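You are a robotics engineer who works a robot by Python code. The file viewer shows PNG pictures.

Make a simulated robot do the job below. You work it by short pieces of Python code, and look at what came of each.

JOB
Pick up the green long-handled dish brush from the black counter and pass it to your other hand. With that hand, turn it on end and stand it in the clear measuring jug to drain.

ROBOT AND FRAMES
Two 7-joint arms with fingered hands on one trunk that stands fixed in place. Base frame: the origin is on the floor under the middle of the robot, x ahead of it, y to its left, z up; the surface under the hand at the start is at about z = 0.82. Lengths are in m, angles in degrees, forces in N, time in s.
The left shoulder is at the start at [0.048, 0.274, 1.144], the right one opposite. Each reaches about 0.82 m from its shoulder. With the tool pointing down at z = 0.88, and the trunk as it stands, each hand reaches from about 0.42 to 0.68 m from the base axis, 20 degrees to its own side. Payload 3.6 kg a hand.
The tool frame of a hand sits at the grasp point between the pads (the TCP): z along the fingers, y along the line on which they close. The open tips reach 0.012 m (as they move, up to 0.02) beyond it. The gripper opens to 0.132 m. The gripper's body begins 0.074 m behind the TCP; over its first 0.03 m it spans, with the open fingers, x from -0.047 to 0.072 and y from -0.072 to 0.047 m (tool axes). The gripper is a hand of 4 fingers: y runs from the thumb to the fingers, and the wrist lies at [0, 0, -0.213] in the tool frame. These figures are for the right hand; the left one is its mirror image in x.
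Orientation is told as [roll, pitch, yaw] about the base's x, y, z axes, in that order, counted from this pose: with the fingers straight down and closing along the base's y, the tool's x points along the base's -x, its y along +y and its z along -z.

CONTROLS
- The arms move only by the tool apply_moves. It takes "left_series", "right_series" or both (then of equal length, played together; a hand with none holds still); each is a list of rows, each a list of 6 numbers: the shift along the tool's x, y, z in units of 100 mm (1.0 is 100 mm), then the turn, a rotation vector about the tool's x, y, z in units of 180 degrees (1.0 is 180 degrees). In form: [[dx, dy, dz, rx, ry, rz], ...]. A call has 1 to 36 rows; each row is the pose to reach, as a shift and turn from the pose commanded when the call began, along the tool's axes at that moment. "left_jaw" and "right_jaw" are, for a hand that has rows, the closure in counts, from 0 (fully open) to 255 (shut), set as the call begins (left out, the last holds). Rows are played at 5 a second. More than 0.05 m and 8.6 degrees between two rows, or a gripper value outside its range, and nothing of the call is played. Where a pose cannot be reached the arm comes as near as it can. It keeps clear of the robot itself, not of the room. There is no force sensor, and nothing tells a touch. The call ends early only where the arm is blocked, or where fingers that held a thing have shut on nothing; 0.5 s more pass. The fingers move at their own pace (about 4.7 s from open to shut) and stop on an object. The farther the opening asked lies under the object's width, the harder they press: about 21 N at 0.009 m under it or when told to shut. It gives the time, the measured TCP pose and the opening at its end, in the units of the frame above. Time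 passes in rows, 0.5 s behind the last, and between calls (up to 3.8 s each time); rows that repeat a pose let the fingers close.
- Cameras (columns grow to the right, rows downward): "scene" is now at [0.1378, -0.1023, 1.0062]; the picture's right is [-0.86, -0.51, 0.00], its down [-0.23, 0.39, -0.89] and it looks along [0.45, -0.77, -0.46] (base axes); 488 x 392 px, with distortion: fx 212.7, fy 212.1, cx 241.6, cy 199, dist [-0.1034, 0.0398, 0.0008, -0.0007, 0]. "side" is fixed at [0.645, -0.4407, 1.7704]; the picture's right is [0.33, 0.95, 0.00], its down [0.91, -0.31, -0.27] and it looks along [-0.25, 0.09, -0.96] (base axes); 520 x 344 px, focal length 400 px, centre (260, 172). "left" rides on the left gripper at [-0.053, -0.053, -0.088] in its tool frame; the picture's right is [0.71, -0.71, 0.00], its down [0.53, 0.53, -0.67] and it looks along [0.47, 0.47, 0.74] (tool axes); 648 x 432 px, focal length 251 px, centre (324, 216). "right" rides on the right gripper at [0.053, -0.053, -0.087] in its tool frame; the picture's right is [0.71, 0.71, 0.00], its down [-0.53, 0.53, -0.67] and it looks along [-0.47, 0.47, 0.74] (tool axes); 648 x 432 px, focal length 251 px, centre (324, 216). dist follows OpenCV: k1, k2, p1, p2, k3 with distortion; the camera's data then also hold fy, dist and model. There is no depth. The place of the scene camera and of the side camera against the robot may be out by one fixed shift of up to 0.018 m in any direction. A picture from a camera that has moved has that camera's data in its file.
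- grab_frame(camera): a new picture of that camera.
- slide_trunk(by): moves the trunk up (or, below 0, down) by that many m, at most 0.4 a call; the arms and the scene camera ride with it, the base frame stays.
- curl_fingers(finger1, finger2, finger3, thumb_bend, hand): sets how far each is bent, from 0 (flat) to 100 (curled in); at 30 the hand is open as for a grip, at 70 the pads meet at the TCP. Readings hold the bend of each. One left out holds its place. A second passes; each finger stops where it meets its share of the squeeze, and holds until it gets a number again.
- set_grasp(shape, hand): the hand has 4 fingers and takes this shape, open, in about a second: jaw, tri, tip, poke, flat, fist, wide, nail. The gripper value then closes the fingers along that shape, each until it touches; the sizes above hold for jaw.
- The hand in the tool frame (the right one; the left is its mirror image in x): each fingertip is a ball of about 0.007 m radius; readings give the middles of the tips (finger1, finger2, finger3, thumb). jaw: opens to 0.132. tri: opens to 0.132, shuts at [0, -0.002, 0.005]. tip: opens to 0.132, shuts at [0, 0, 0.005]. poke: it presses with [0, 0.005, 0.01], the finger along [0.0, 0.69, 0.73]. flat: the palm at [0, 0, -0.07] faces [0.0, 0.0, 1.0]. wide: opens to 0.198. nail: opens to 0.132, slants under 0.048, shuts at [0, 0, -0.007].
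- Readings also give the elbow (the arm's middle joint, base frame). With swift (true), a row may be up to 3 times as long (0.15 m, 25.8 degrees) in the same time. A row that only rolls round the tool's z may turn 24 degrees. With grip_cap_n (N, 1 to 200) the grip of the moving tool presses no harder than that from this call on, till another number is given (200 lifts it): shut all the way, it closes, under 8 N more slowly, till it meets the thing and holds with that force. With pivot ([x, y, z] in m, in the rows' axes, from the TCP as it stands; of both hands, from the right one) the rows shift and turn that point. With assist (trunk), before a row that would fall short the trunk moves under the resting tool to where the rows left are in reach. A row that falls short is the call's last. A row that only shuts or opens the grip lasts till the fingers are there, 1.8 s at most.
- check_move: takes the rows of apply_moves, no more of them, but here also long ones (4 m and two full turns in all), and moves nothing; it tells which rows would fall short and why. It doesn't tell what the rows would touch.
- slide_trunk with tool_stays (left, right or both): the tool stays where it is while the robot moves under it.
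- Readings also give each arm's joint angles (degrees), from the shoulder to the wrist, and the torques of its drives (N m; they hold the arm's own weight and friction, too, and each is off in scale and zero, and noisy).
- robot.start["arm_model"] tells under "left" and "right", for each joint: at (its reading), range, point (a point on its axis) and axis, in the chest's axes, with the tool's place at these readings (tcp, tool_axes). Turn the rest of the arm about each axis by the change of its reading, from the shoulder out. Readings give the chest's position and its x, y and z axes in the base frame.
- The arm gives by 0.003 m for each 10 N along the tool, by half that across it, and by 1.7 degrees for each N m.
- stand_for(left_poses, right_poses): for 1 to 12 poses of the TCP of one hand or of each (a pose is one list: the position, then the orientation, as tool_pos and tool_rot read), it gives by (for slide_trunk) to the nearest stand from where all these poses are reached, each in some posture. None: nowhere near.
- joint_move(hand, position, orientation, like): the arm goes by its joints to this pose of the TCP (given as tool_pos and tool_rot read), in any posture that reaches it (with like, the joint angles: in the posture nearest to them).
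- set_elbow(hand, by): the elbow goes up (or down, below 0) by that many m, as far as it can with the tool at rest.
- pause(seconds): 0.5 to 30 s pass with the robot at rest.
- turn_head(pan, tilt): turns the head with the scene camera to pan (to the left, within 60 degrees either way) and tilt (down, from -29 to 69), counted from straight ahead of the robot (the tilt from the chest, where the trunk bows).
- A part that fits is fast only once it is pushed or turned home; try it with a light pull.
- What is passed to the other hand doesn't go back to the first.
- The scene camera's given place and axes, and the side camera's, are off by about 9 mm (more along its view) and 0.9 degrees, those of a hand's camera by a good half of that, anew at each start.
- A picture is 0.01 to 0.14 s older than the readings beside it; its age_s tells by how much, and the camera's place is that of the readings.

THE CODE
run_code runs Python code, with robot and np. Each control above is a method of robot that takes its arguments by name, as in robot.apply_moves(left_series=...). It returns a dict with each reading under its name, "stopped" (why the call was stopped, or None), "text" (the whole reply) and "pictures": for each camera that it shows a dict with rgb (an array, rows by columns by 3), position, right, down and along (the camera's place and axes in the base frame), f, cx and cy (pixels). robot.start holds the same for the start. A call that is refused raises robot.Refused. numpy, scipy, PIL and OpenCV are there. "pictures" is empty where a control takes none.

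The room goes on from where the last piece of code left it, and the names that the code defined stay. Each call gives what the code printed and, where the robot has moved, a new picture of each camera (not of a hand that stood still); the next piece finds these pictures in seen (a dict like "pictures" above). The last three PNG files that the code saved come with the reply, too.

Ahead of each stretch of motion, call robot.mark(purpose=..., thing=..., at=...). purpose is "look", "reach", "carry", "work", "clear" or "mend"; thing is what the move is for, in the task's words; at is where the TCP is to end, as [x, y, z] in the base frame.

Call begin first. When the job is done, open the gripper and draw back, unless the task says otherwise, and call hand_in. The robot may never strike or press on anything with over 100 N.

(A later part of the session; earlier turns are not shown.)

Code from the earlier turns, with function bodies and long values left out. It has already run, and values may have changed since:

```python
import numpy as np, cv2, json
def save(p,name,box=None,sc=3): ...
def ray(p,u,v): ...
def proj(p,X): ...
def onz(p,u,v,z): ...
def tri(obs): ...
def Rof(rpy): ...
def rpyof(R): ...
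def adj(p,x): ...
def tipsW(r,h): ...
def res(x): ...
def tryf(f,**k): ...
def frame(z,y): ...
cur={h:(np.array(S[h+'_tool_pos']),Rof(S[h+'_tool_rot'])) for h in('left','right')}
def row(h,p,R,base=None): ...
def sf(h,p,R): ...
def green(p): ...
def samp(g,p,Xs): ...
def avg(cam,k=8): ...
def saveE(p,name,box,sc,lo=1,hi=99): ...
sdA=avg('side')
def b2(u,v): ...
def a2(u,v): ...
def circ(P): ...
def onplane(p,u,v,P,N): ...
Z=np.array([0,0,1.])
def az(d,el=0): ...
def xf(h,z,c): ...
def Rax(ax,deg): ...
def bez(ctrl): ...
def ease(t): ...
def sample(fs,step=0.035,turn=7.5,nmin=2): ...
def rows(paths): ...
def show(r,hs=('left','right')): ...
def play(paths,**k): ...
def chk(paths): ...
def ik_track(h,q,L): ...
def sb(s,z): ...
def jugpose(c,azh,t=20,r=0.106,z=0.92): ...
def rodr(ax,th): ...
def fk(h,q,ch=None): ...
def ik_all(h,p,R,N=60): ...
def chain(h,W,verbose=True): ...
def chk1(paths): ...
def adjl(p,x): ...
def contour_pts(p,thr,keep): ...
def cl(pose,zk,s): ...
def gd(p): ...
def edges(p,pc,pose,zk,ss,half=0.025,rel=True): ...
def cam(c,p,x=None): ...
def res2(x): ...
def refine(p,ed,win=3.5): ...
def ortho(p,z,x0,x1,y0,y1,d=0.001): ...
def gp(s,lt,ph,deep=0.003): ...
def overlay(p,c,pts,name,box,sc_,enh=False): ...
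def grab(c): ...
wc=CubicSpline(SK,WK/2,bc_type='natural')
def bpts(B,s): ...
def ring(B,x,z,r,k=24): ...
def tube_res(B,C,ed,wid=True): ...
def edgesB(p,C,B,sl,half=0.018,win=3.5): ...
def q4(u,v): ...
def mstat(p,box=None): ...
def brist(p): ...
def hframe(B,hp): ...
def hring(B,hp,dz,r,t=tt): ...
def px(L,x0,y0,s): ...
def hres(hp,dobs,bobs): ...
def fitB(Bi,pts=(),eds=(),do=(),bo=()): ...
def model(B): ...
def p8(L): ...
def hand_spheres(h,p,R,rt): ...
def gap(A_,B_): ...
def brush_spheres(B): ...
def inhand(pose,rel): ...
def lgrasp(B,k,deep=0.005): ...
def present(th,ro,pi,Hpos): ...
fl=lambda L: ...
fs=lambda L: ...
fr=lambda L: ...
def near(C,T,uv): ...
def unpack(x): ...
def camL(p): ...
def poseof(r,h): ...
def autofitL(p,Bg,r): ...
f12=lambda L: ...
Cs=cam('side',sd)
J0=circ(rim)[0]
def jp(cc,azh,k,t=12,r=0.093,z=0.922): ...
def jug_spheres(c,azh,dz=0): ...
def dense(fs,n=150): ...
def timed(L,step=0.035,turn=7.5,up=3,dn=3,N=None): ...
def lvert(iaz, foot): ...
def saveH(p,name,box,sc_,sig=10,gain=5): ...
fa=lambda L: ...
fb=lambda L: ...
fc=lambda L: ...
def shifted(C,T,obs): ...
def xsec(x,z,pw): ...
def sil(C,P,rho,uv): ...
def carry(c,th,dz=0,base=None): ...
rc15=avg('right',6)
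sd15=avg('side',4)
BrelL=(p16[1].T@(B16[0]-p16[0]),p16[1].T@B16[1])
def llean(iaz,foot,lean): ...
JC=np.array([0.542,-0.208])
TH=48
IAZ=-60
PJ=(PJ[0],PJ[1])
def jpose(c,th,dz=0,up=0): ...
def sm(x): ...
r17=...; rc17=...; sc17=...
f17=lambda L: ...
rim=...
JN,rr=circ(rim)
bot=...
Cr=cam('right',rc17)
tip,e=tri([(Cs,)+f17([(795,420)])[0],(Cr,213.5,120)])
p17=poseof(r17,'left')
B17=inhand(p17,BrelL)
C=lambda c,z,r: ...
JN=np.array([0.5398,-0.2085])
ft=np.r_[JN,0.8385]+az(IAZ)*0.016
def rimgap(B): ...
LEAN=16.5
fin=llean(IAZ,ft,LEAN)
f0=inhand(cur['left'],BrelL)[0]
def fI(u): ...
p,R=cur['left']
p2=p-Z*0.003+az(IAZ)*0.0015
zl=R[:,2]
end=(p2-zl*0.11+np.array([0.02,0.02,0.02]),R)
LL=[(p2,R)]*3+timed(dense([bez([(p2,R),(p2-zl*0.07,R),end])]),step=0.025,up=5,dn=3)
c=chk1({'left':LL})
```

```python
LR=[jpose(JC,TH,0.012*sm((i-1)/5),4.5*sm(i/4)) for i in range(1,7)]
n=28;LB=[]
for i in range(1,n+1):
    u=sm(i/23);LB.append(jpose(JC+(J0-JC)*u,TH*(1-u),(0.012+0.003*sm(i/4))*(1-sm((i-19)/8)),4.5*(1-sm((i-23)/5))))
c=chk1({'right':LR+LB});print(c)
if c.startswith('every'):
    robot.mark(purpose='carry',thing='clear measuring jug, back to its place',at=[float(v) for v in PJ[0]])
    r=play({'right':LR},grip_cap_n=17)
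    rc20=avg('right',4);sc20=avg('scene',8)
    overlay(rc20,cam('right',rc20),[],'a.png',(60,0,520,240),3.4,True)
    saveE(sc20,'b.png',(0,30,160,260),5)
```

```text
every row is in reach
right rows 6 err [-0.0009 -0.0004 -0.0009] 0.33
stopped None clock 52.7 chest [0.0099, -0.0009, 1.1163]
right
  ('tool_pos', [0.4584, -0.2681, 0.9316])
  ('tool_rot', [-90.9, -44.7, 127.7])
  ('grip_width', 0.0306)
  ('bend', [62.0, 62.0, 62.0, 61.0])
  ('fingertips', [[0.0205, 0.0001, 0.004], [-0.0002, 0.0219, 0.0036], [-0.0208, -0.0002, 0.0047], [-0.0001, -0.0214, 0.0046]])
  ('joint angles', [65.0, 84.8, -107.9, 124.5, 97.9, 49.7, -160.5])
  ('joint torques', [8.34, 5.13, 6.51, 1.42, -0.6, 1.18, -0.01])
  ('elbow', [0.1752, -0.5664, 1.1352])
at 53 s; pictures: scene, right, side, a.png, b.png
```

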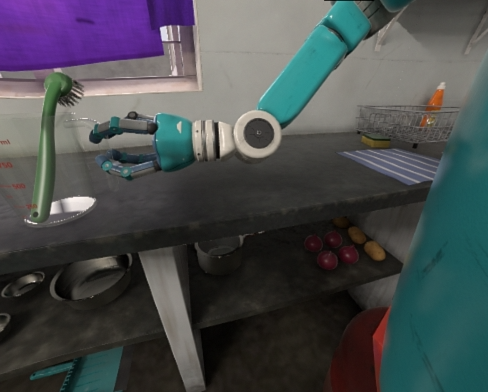

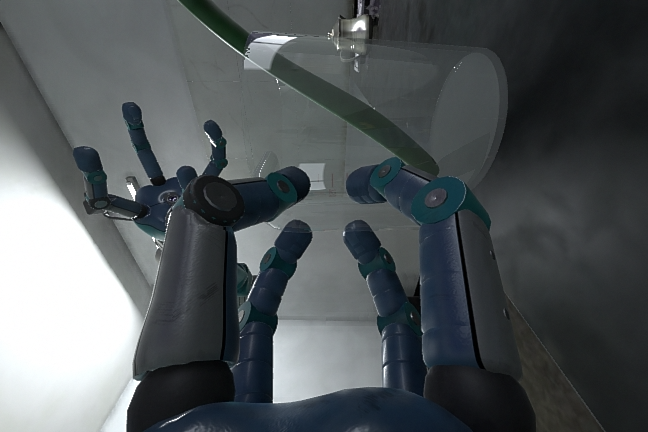

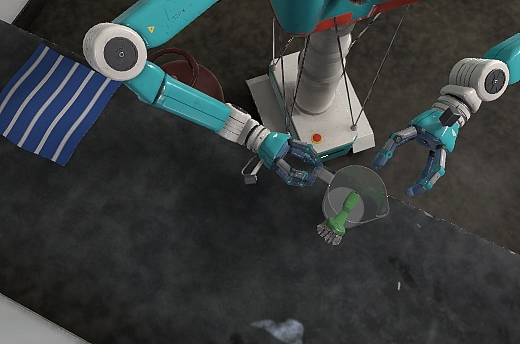

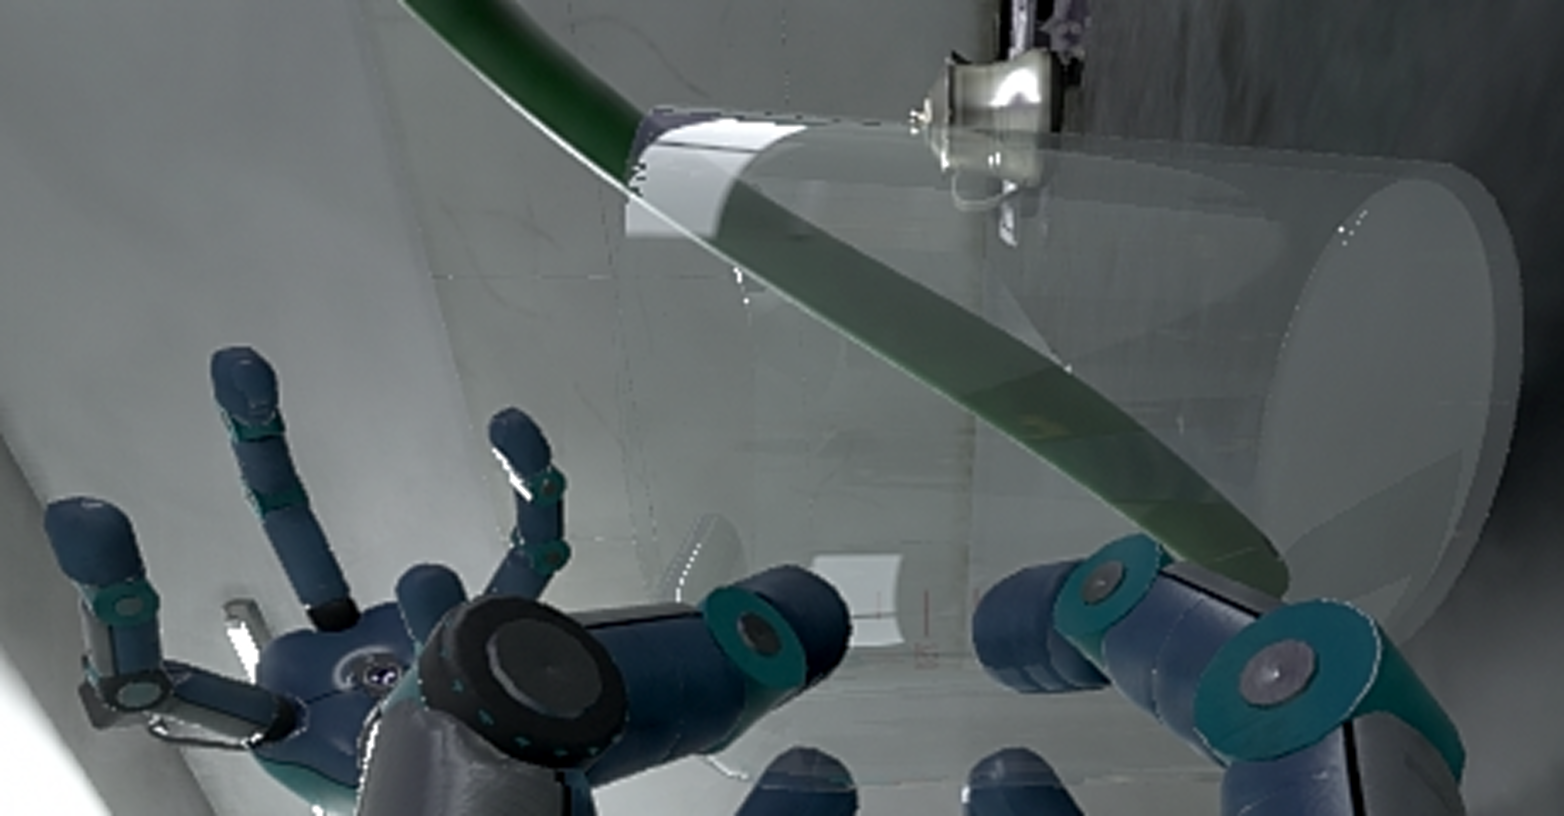

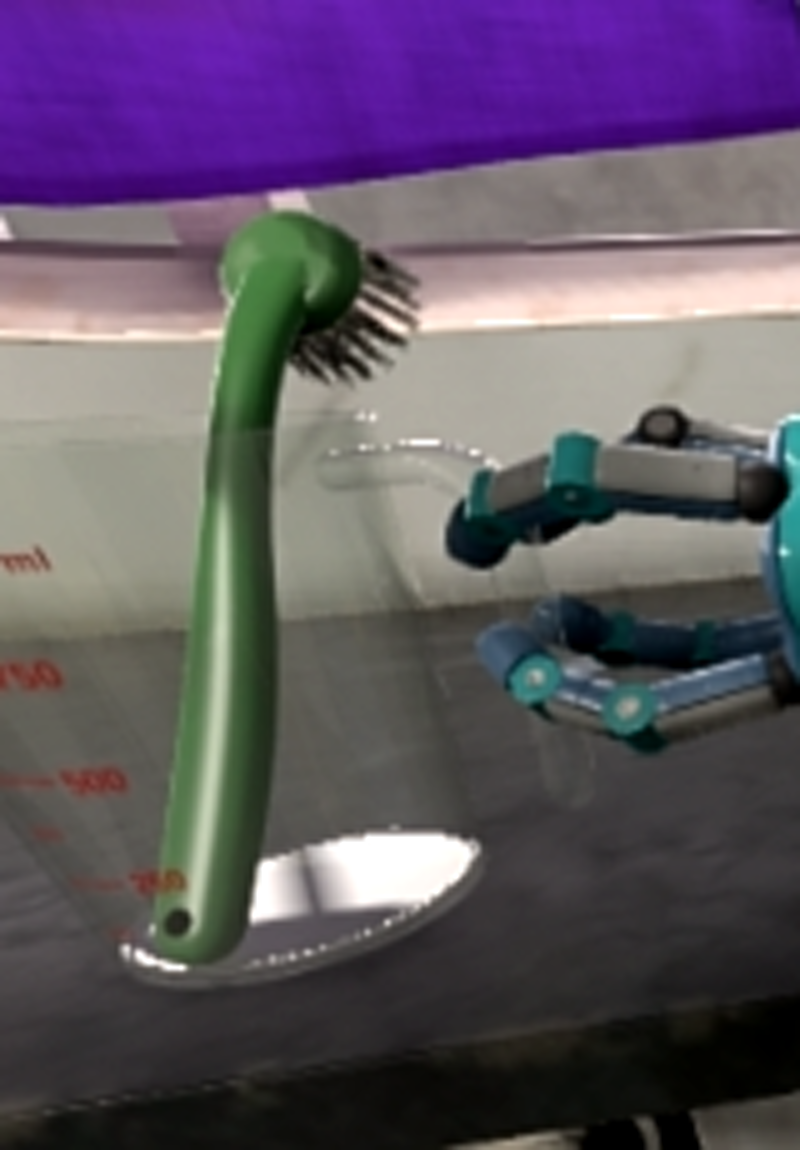

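```python
c=chk1({'right':LB});print(c)
if c.startswith('every'):
    robot.mark(purpose='carry',thing='clear measuring jug, back to its place',at=[float(v) for v in PJ[0]])
    r=play({'right':LB});r21=dict(r)
    rc21=avg('right',4);sc21=avg('scene',8);sd21=avg('side',4)
    save(np.vstack([rc15['rgb'][0:260,180:520],rc21['rgb'][0:260,180:520]]),'a.png',None,2.4)
    saveE(sc21,'b.png',(225,70,345,170),10)
    save(np.hstack([sd15['rgb'][115:245,80:190],sd21['rgb'][115:245,80:190]]),'c.png',None,6)
```

```text
every row is in reach
right rows 28 err [ 0.0002 -0.0025 -0.0011] 0.5
stopped None clock 58.8 chest [0.01, -0.0004, 1.1189]
right
  ('tool_pos', [0.2902, -0.6132, 0.9194])
  ('tool_rot', [-84.9, -44.8, 75.7])
  ('grip_width', 0.0305)
  ('bend', [62.0, 62.0, 62.0, 61.0])
  ('fingertips', [[0.0205, 0.0001, 0.004], [0.0008, 0.0203, 0.0042], [-0.0208, -0.0002, 0.0047], [-0.0001, -0.0204, 0.0047]])
  ('joint angles', [41.1, 114.8, -118.4, 120.5, 103.1, 76.9, -144.3])
  ('joint torques', [0.62, 8.66, 2.75, -0.25, -0.2, 0.76, -0.08])
  ('elbow', [0.0277, -0.574, 1.2204])
at 59 s; pictures: scene, right, side, a.png, b.png, c.png
```

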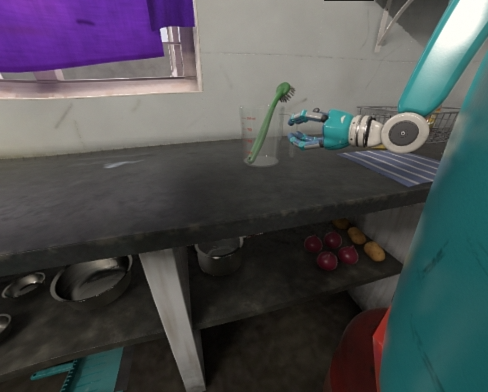

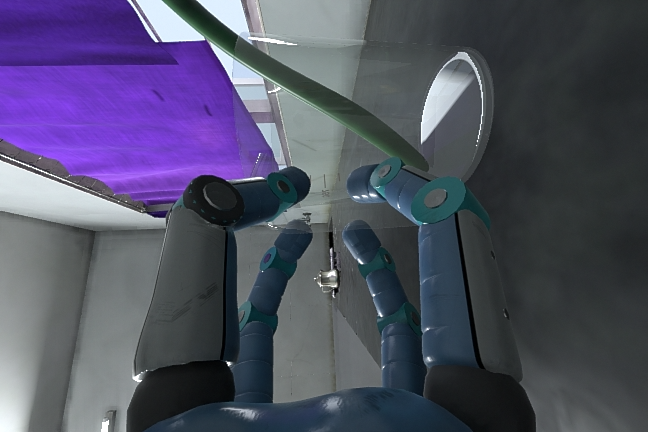

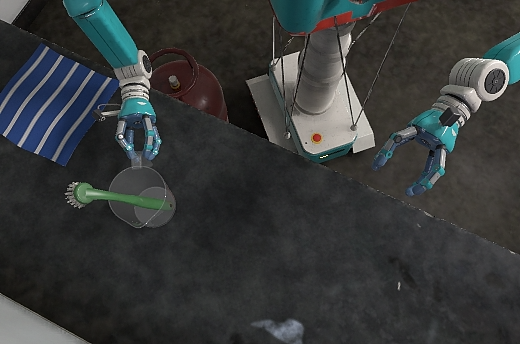

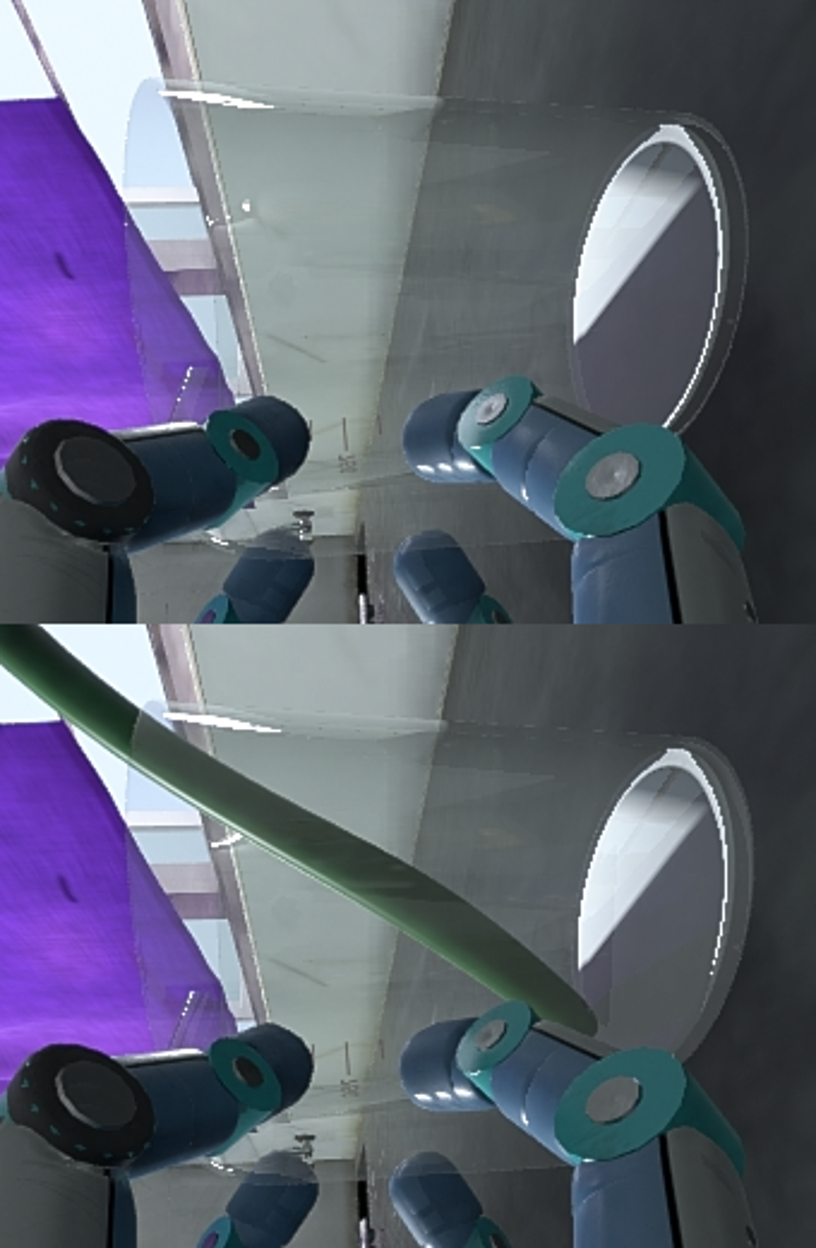

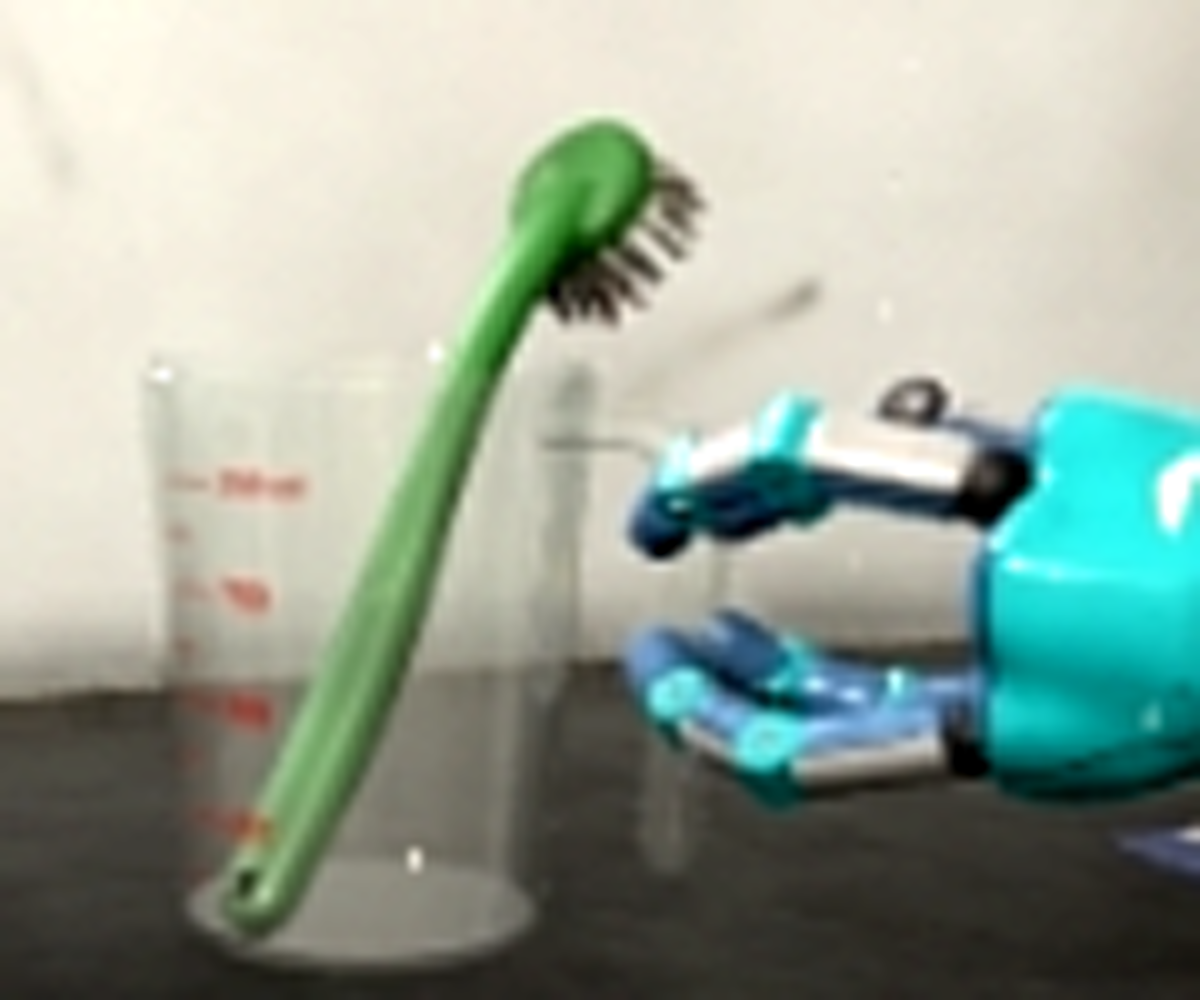

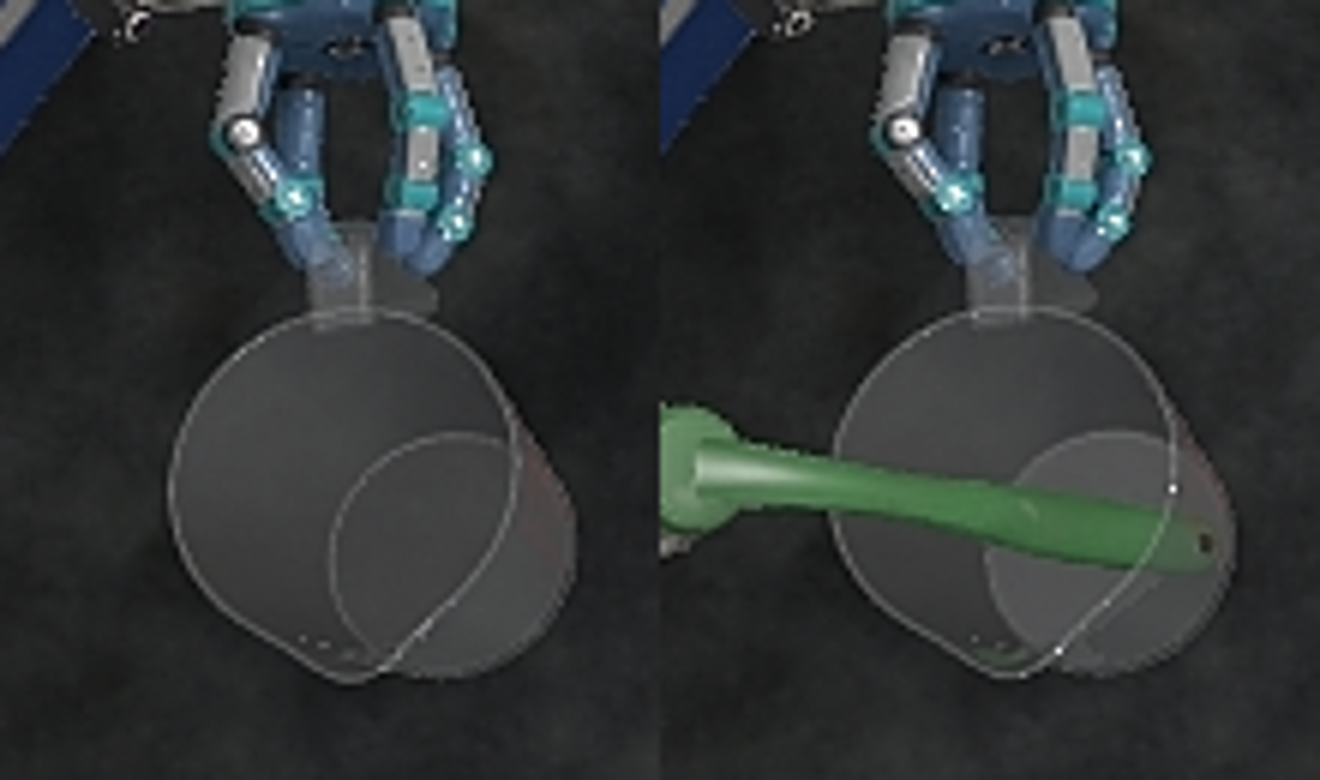

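```python
p,R=cur['right'];zt=R[:,2]
end=(p-zt*0.075+Z*0.02,R)
LR=[(p,R)]*3+timed(dense([bez([(p,R),(p-zt*0.05,R),end])]),step=0.02,up=4,dn=3)
c=chk1({'right':LR});print(c,len(LR))
if c.startswith('every'):
    robot.mark(purpose='clear',thing='clear measuring jug',at=[float(v) for v in end[0]])
    r=play({'right':LR},right_jaw=70);r22=dict(r)
    rc22=avg('right',4);sc22=avg('scene',8);sd22=avg('side',4)
    saveE(sc22,'a.png',(225,70,345,170),10)
    save(sd22,'b.png',(55,135,190,240),9)
    save(np.vstack([sdA['rgb'],sd22['rgb']]),'c.png',None,1.8)
```

```text
every row is in reach 11
right rows 11 err [ 0.0001 -0.0004 -0.0006] 0.32
stopped None clock 62.9 chest [0.0095, 0.0001, 1.1161]
right
  ('tool_pos', [0.2166, -0.5968, 0.9451])
  ('tool_rot', [-84.6, -44.7, 75.4])
  ('grip_width', 0.0938)
  ('bend', [41.0, 41.0, 41.0, 42.0])
  ('fingertips', [[0.0549, 0.0001, 0.0056], [0.0001, 0.0554, 0.0052], [-0.0542, 0.0001, 0.0046], [0.0005, -0.0535, 0.005]])
  ('joint angles', [36.6, 122.7, -125.8, 127.0, 93.4, 84.5, -142.4])
  ('joint torques', [-0.71, 8.18, 1.75, -0.23, -0.12, 0.59, -0.02])
  ('elbow', [-0.0046, -0.5641, 1.2493])
at 63 s; pictures: scene, right, side, a.png, b.png, c.png
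```

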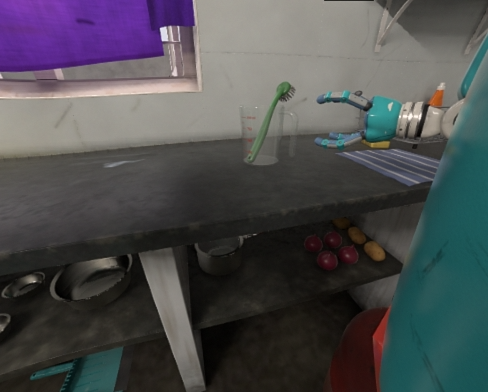

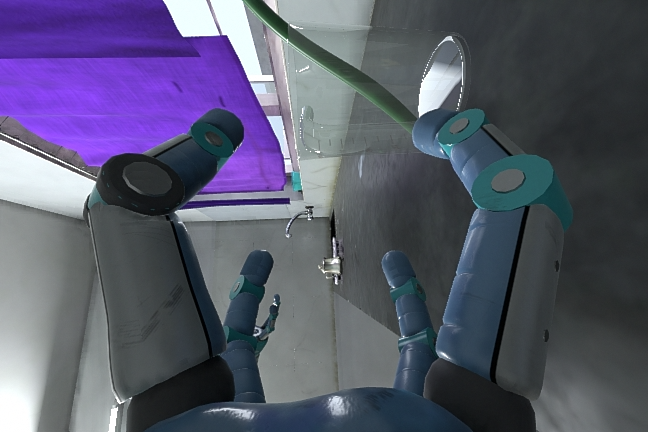

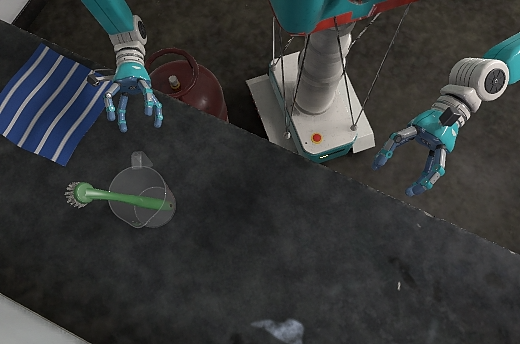

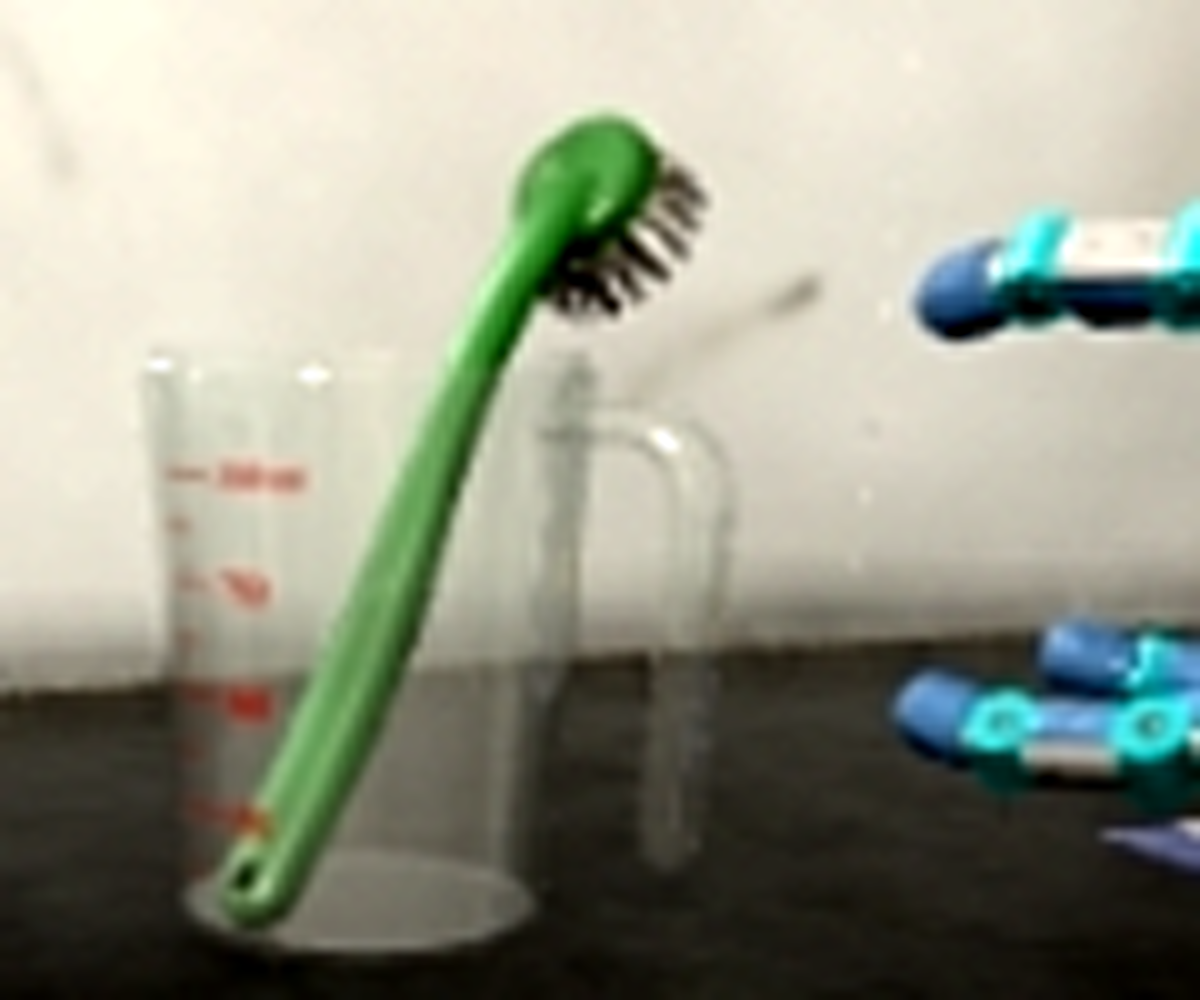

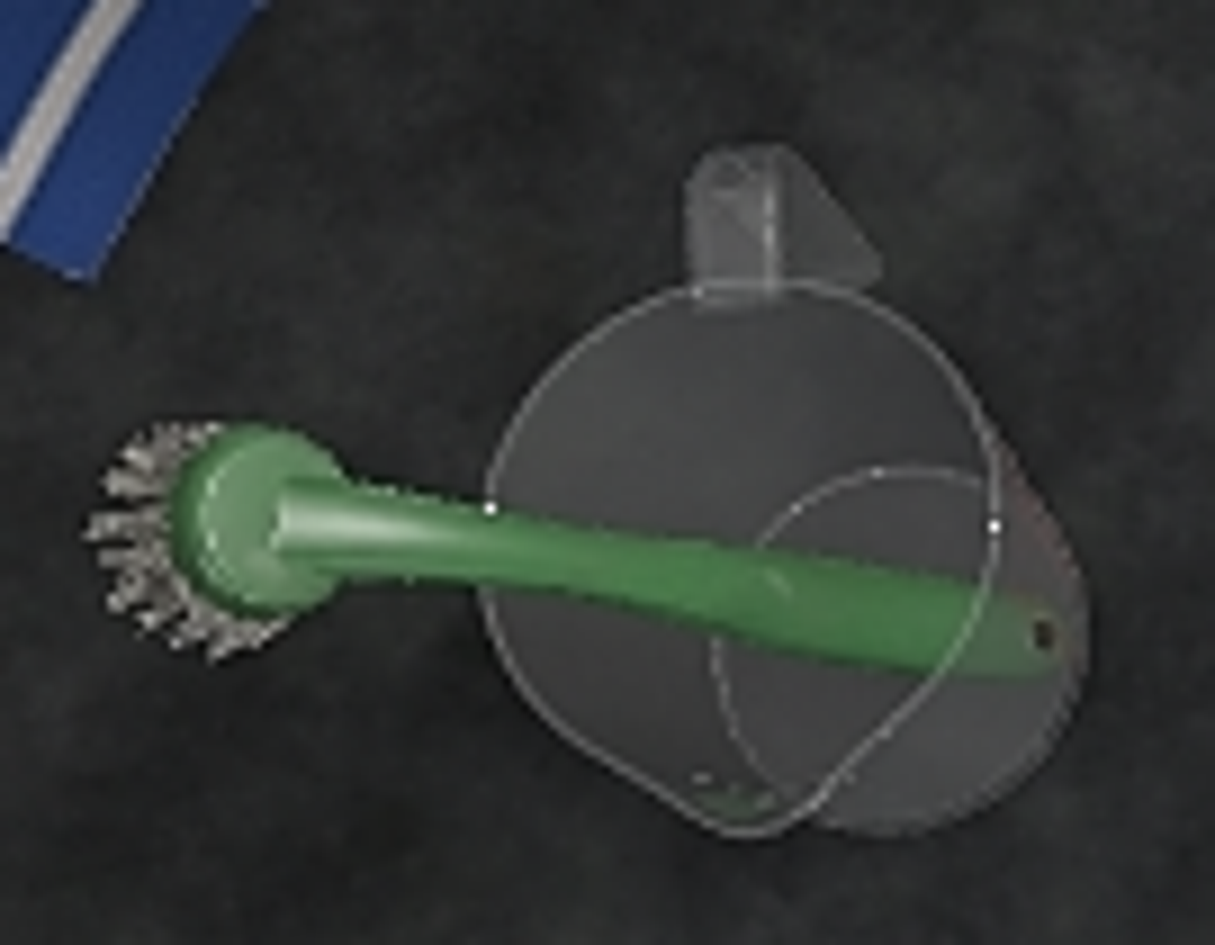

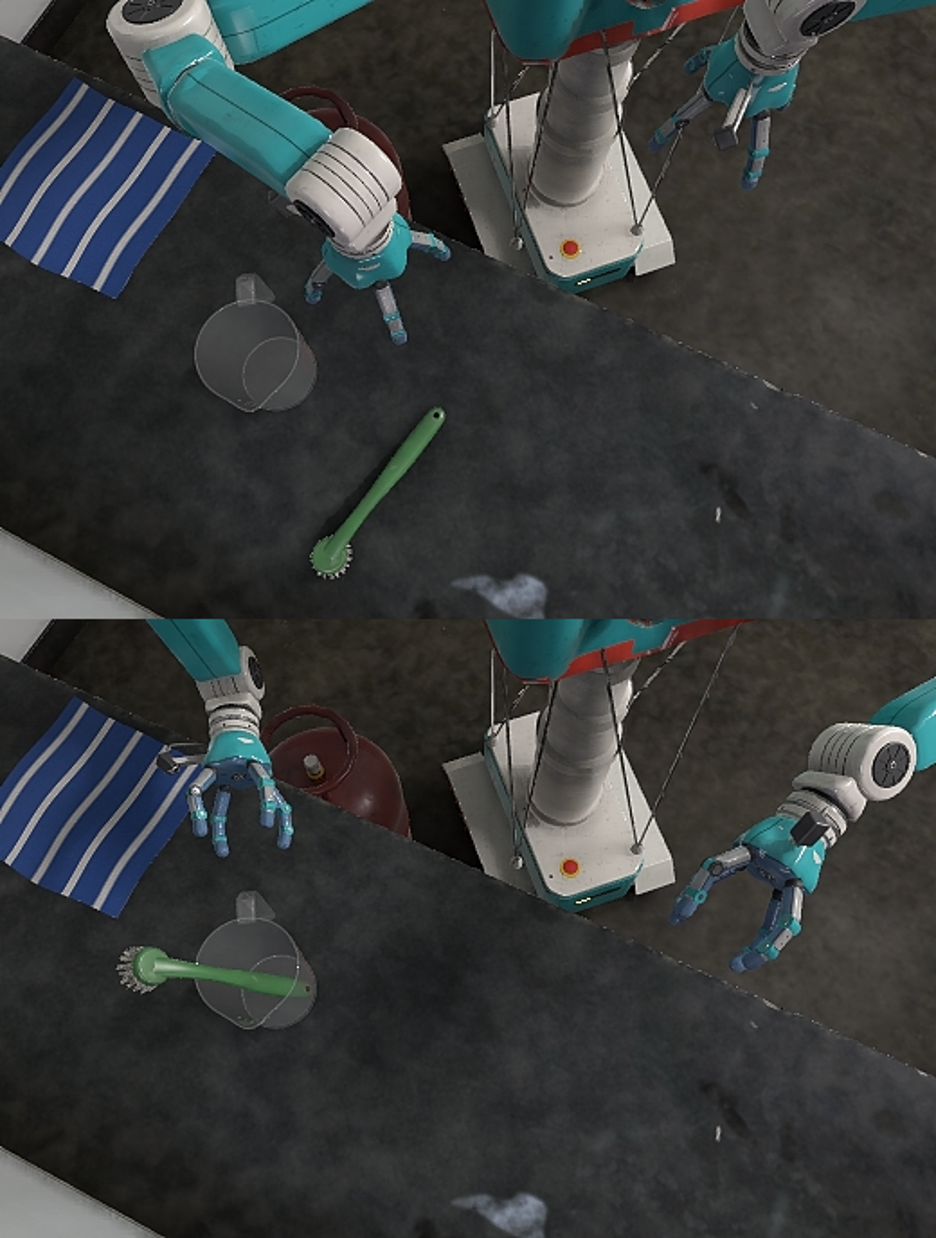

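```python
f22=lambda L:px(L,55,135,9);g22=lambda L:px(L,225,70,10);Cc22=cam('scene',sc22)
c,rr=circ([onz(Cs,*q,0.9645) for q in f22([(490,508),(540,395),(650,310),(790,284),(900,325),(975,415),(995,527),(520,690)])])
sp=onz(Cs,*f22([(748,835)])[0],0.9645)
print('jug offset',np.linalg.norm(c-J0),'spout az',np.degrees(np.arctan2(*(sp[:2]-c)[::-1])))
h_,_=tri([(Cs,)+f22([(1043,634)])[0],(Cc22,)+g22([(243,878)])[0]]);d_,_=tri([(Cs,)+f22([(272,522)])[0],(Cc22,)+g22([(580,172)])[0]])
v=d_-h_;print(h_,d_,'lean',np.degrees(np.arccos(v[2]/np.linalg.norm(v))))
print('hand gap',gap(hand_spheres('right',*poseof(r22,'right'),0.055),jug_spheres(c,169)))
```

```text
jug offset 0.0008902098310262492 spout az -12.944385095495107
[ 0.4035 -0.5917  0.8397] [ 0.3682 -0.7161  1.0098] lean 37.25019048888343
hand gap 0.07011769946120285
at 63 s; pictures: none, as the robot has not moved
```

Request:
hand_in()

```text
Handed in.
```

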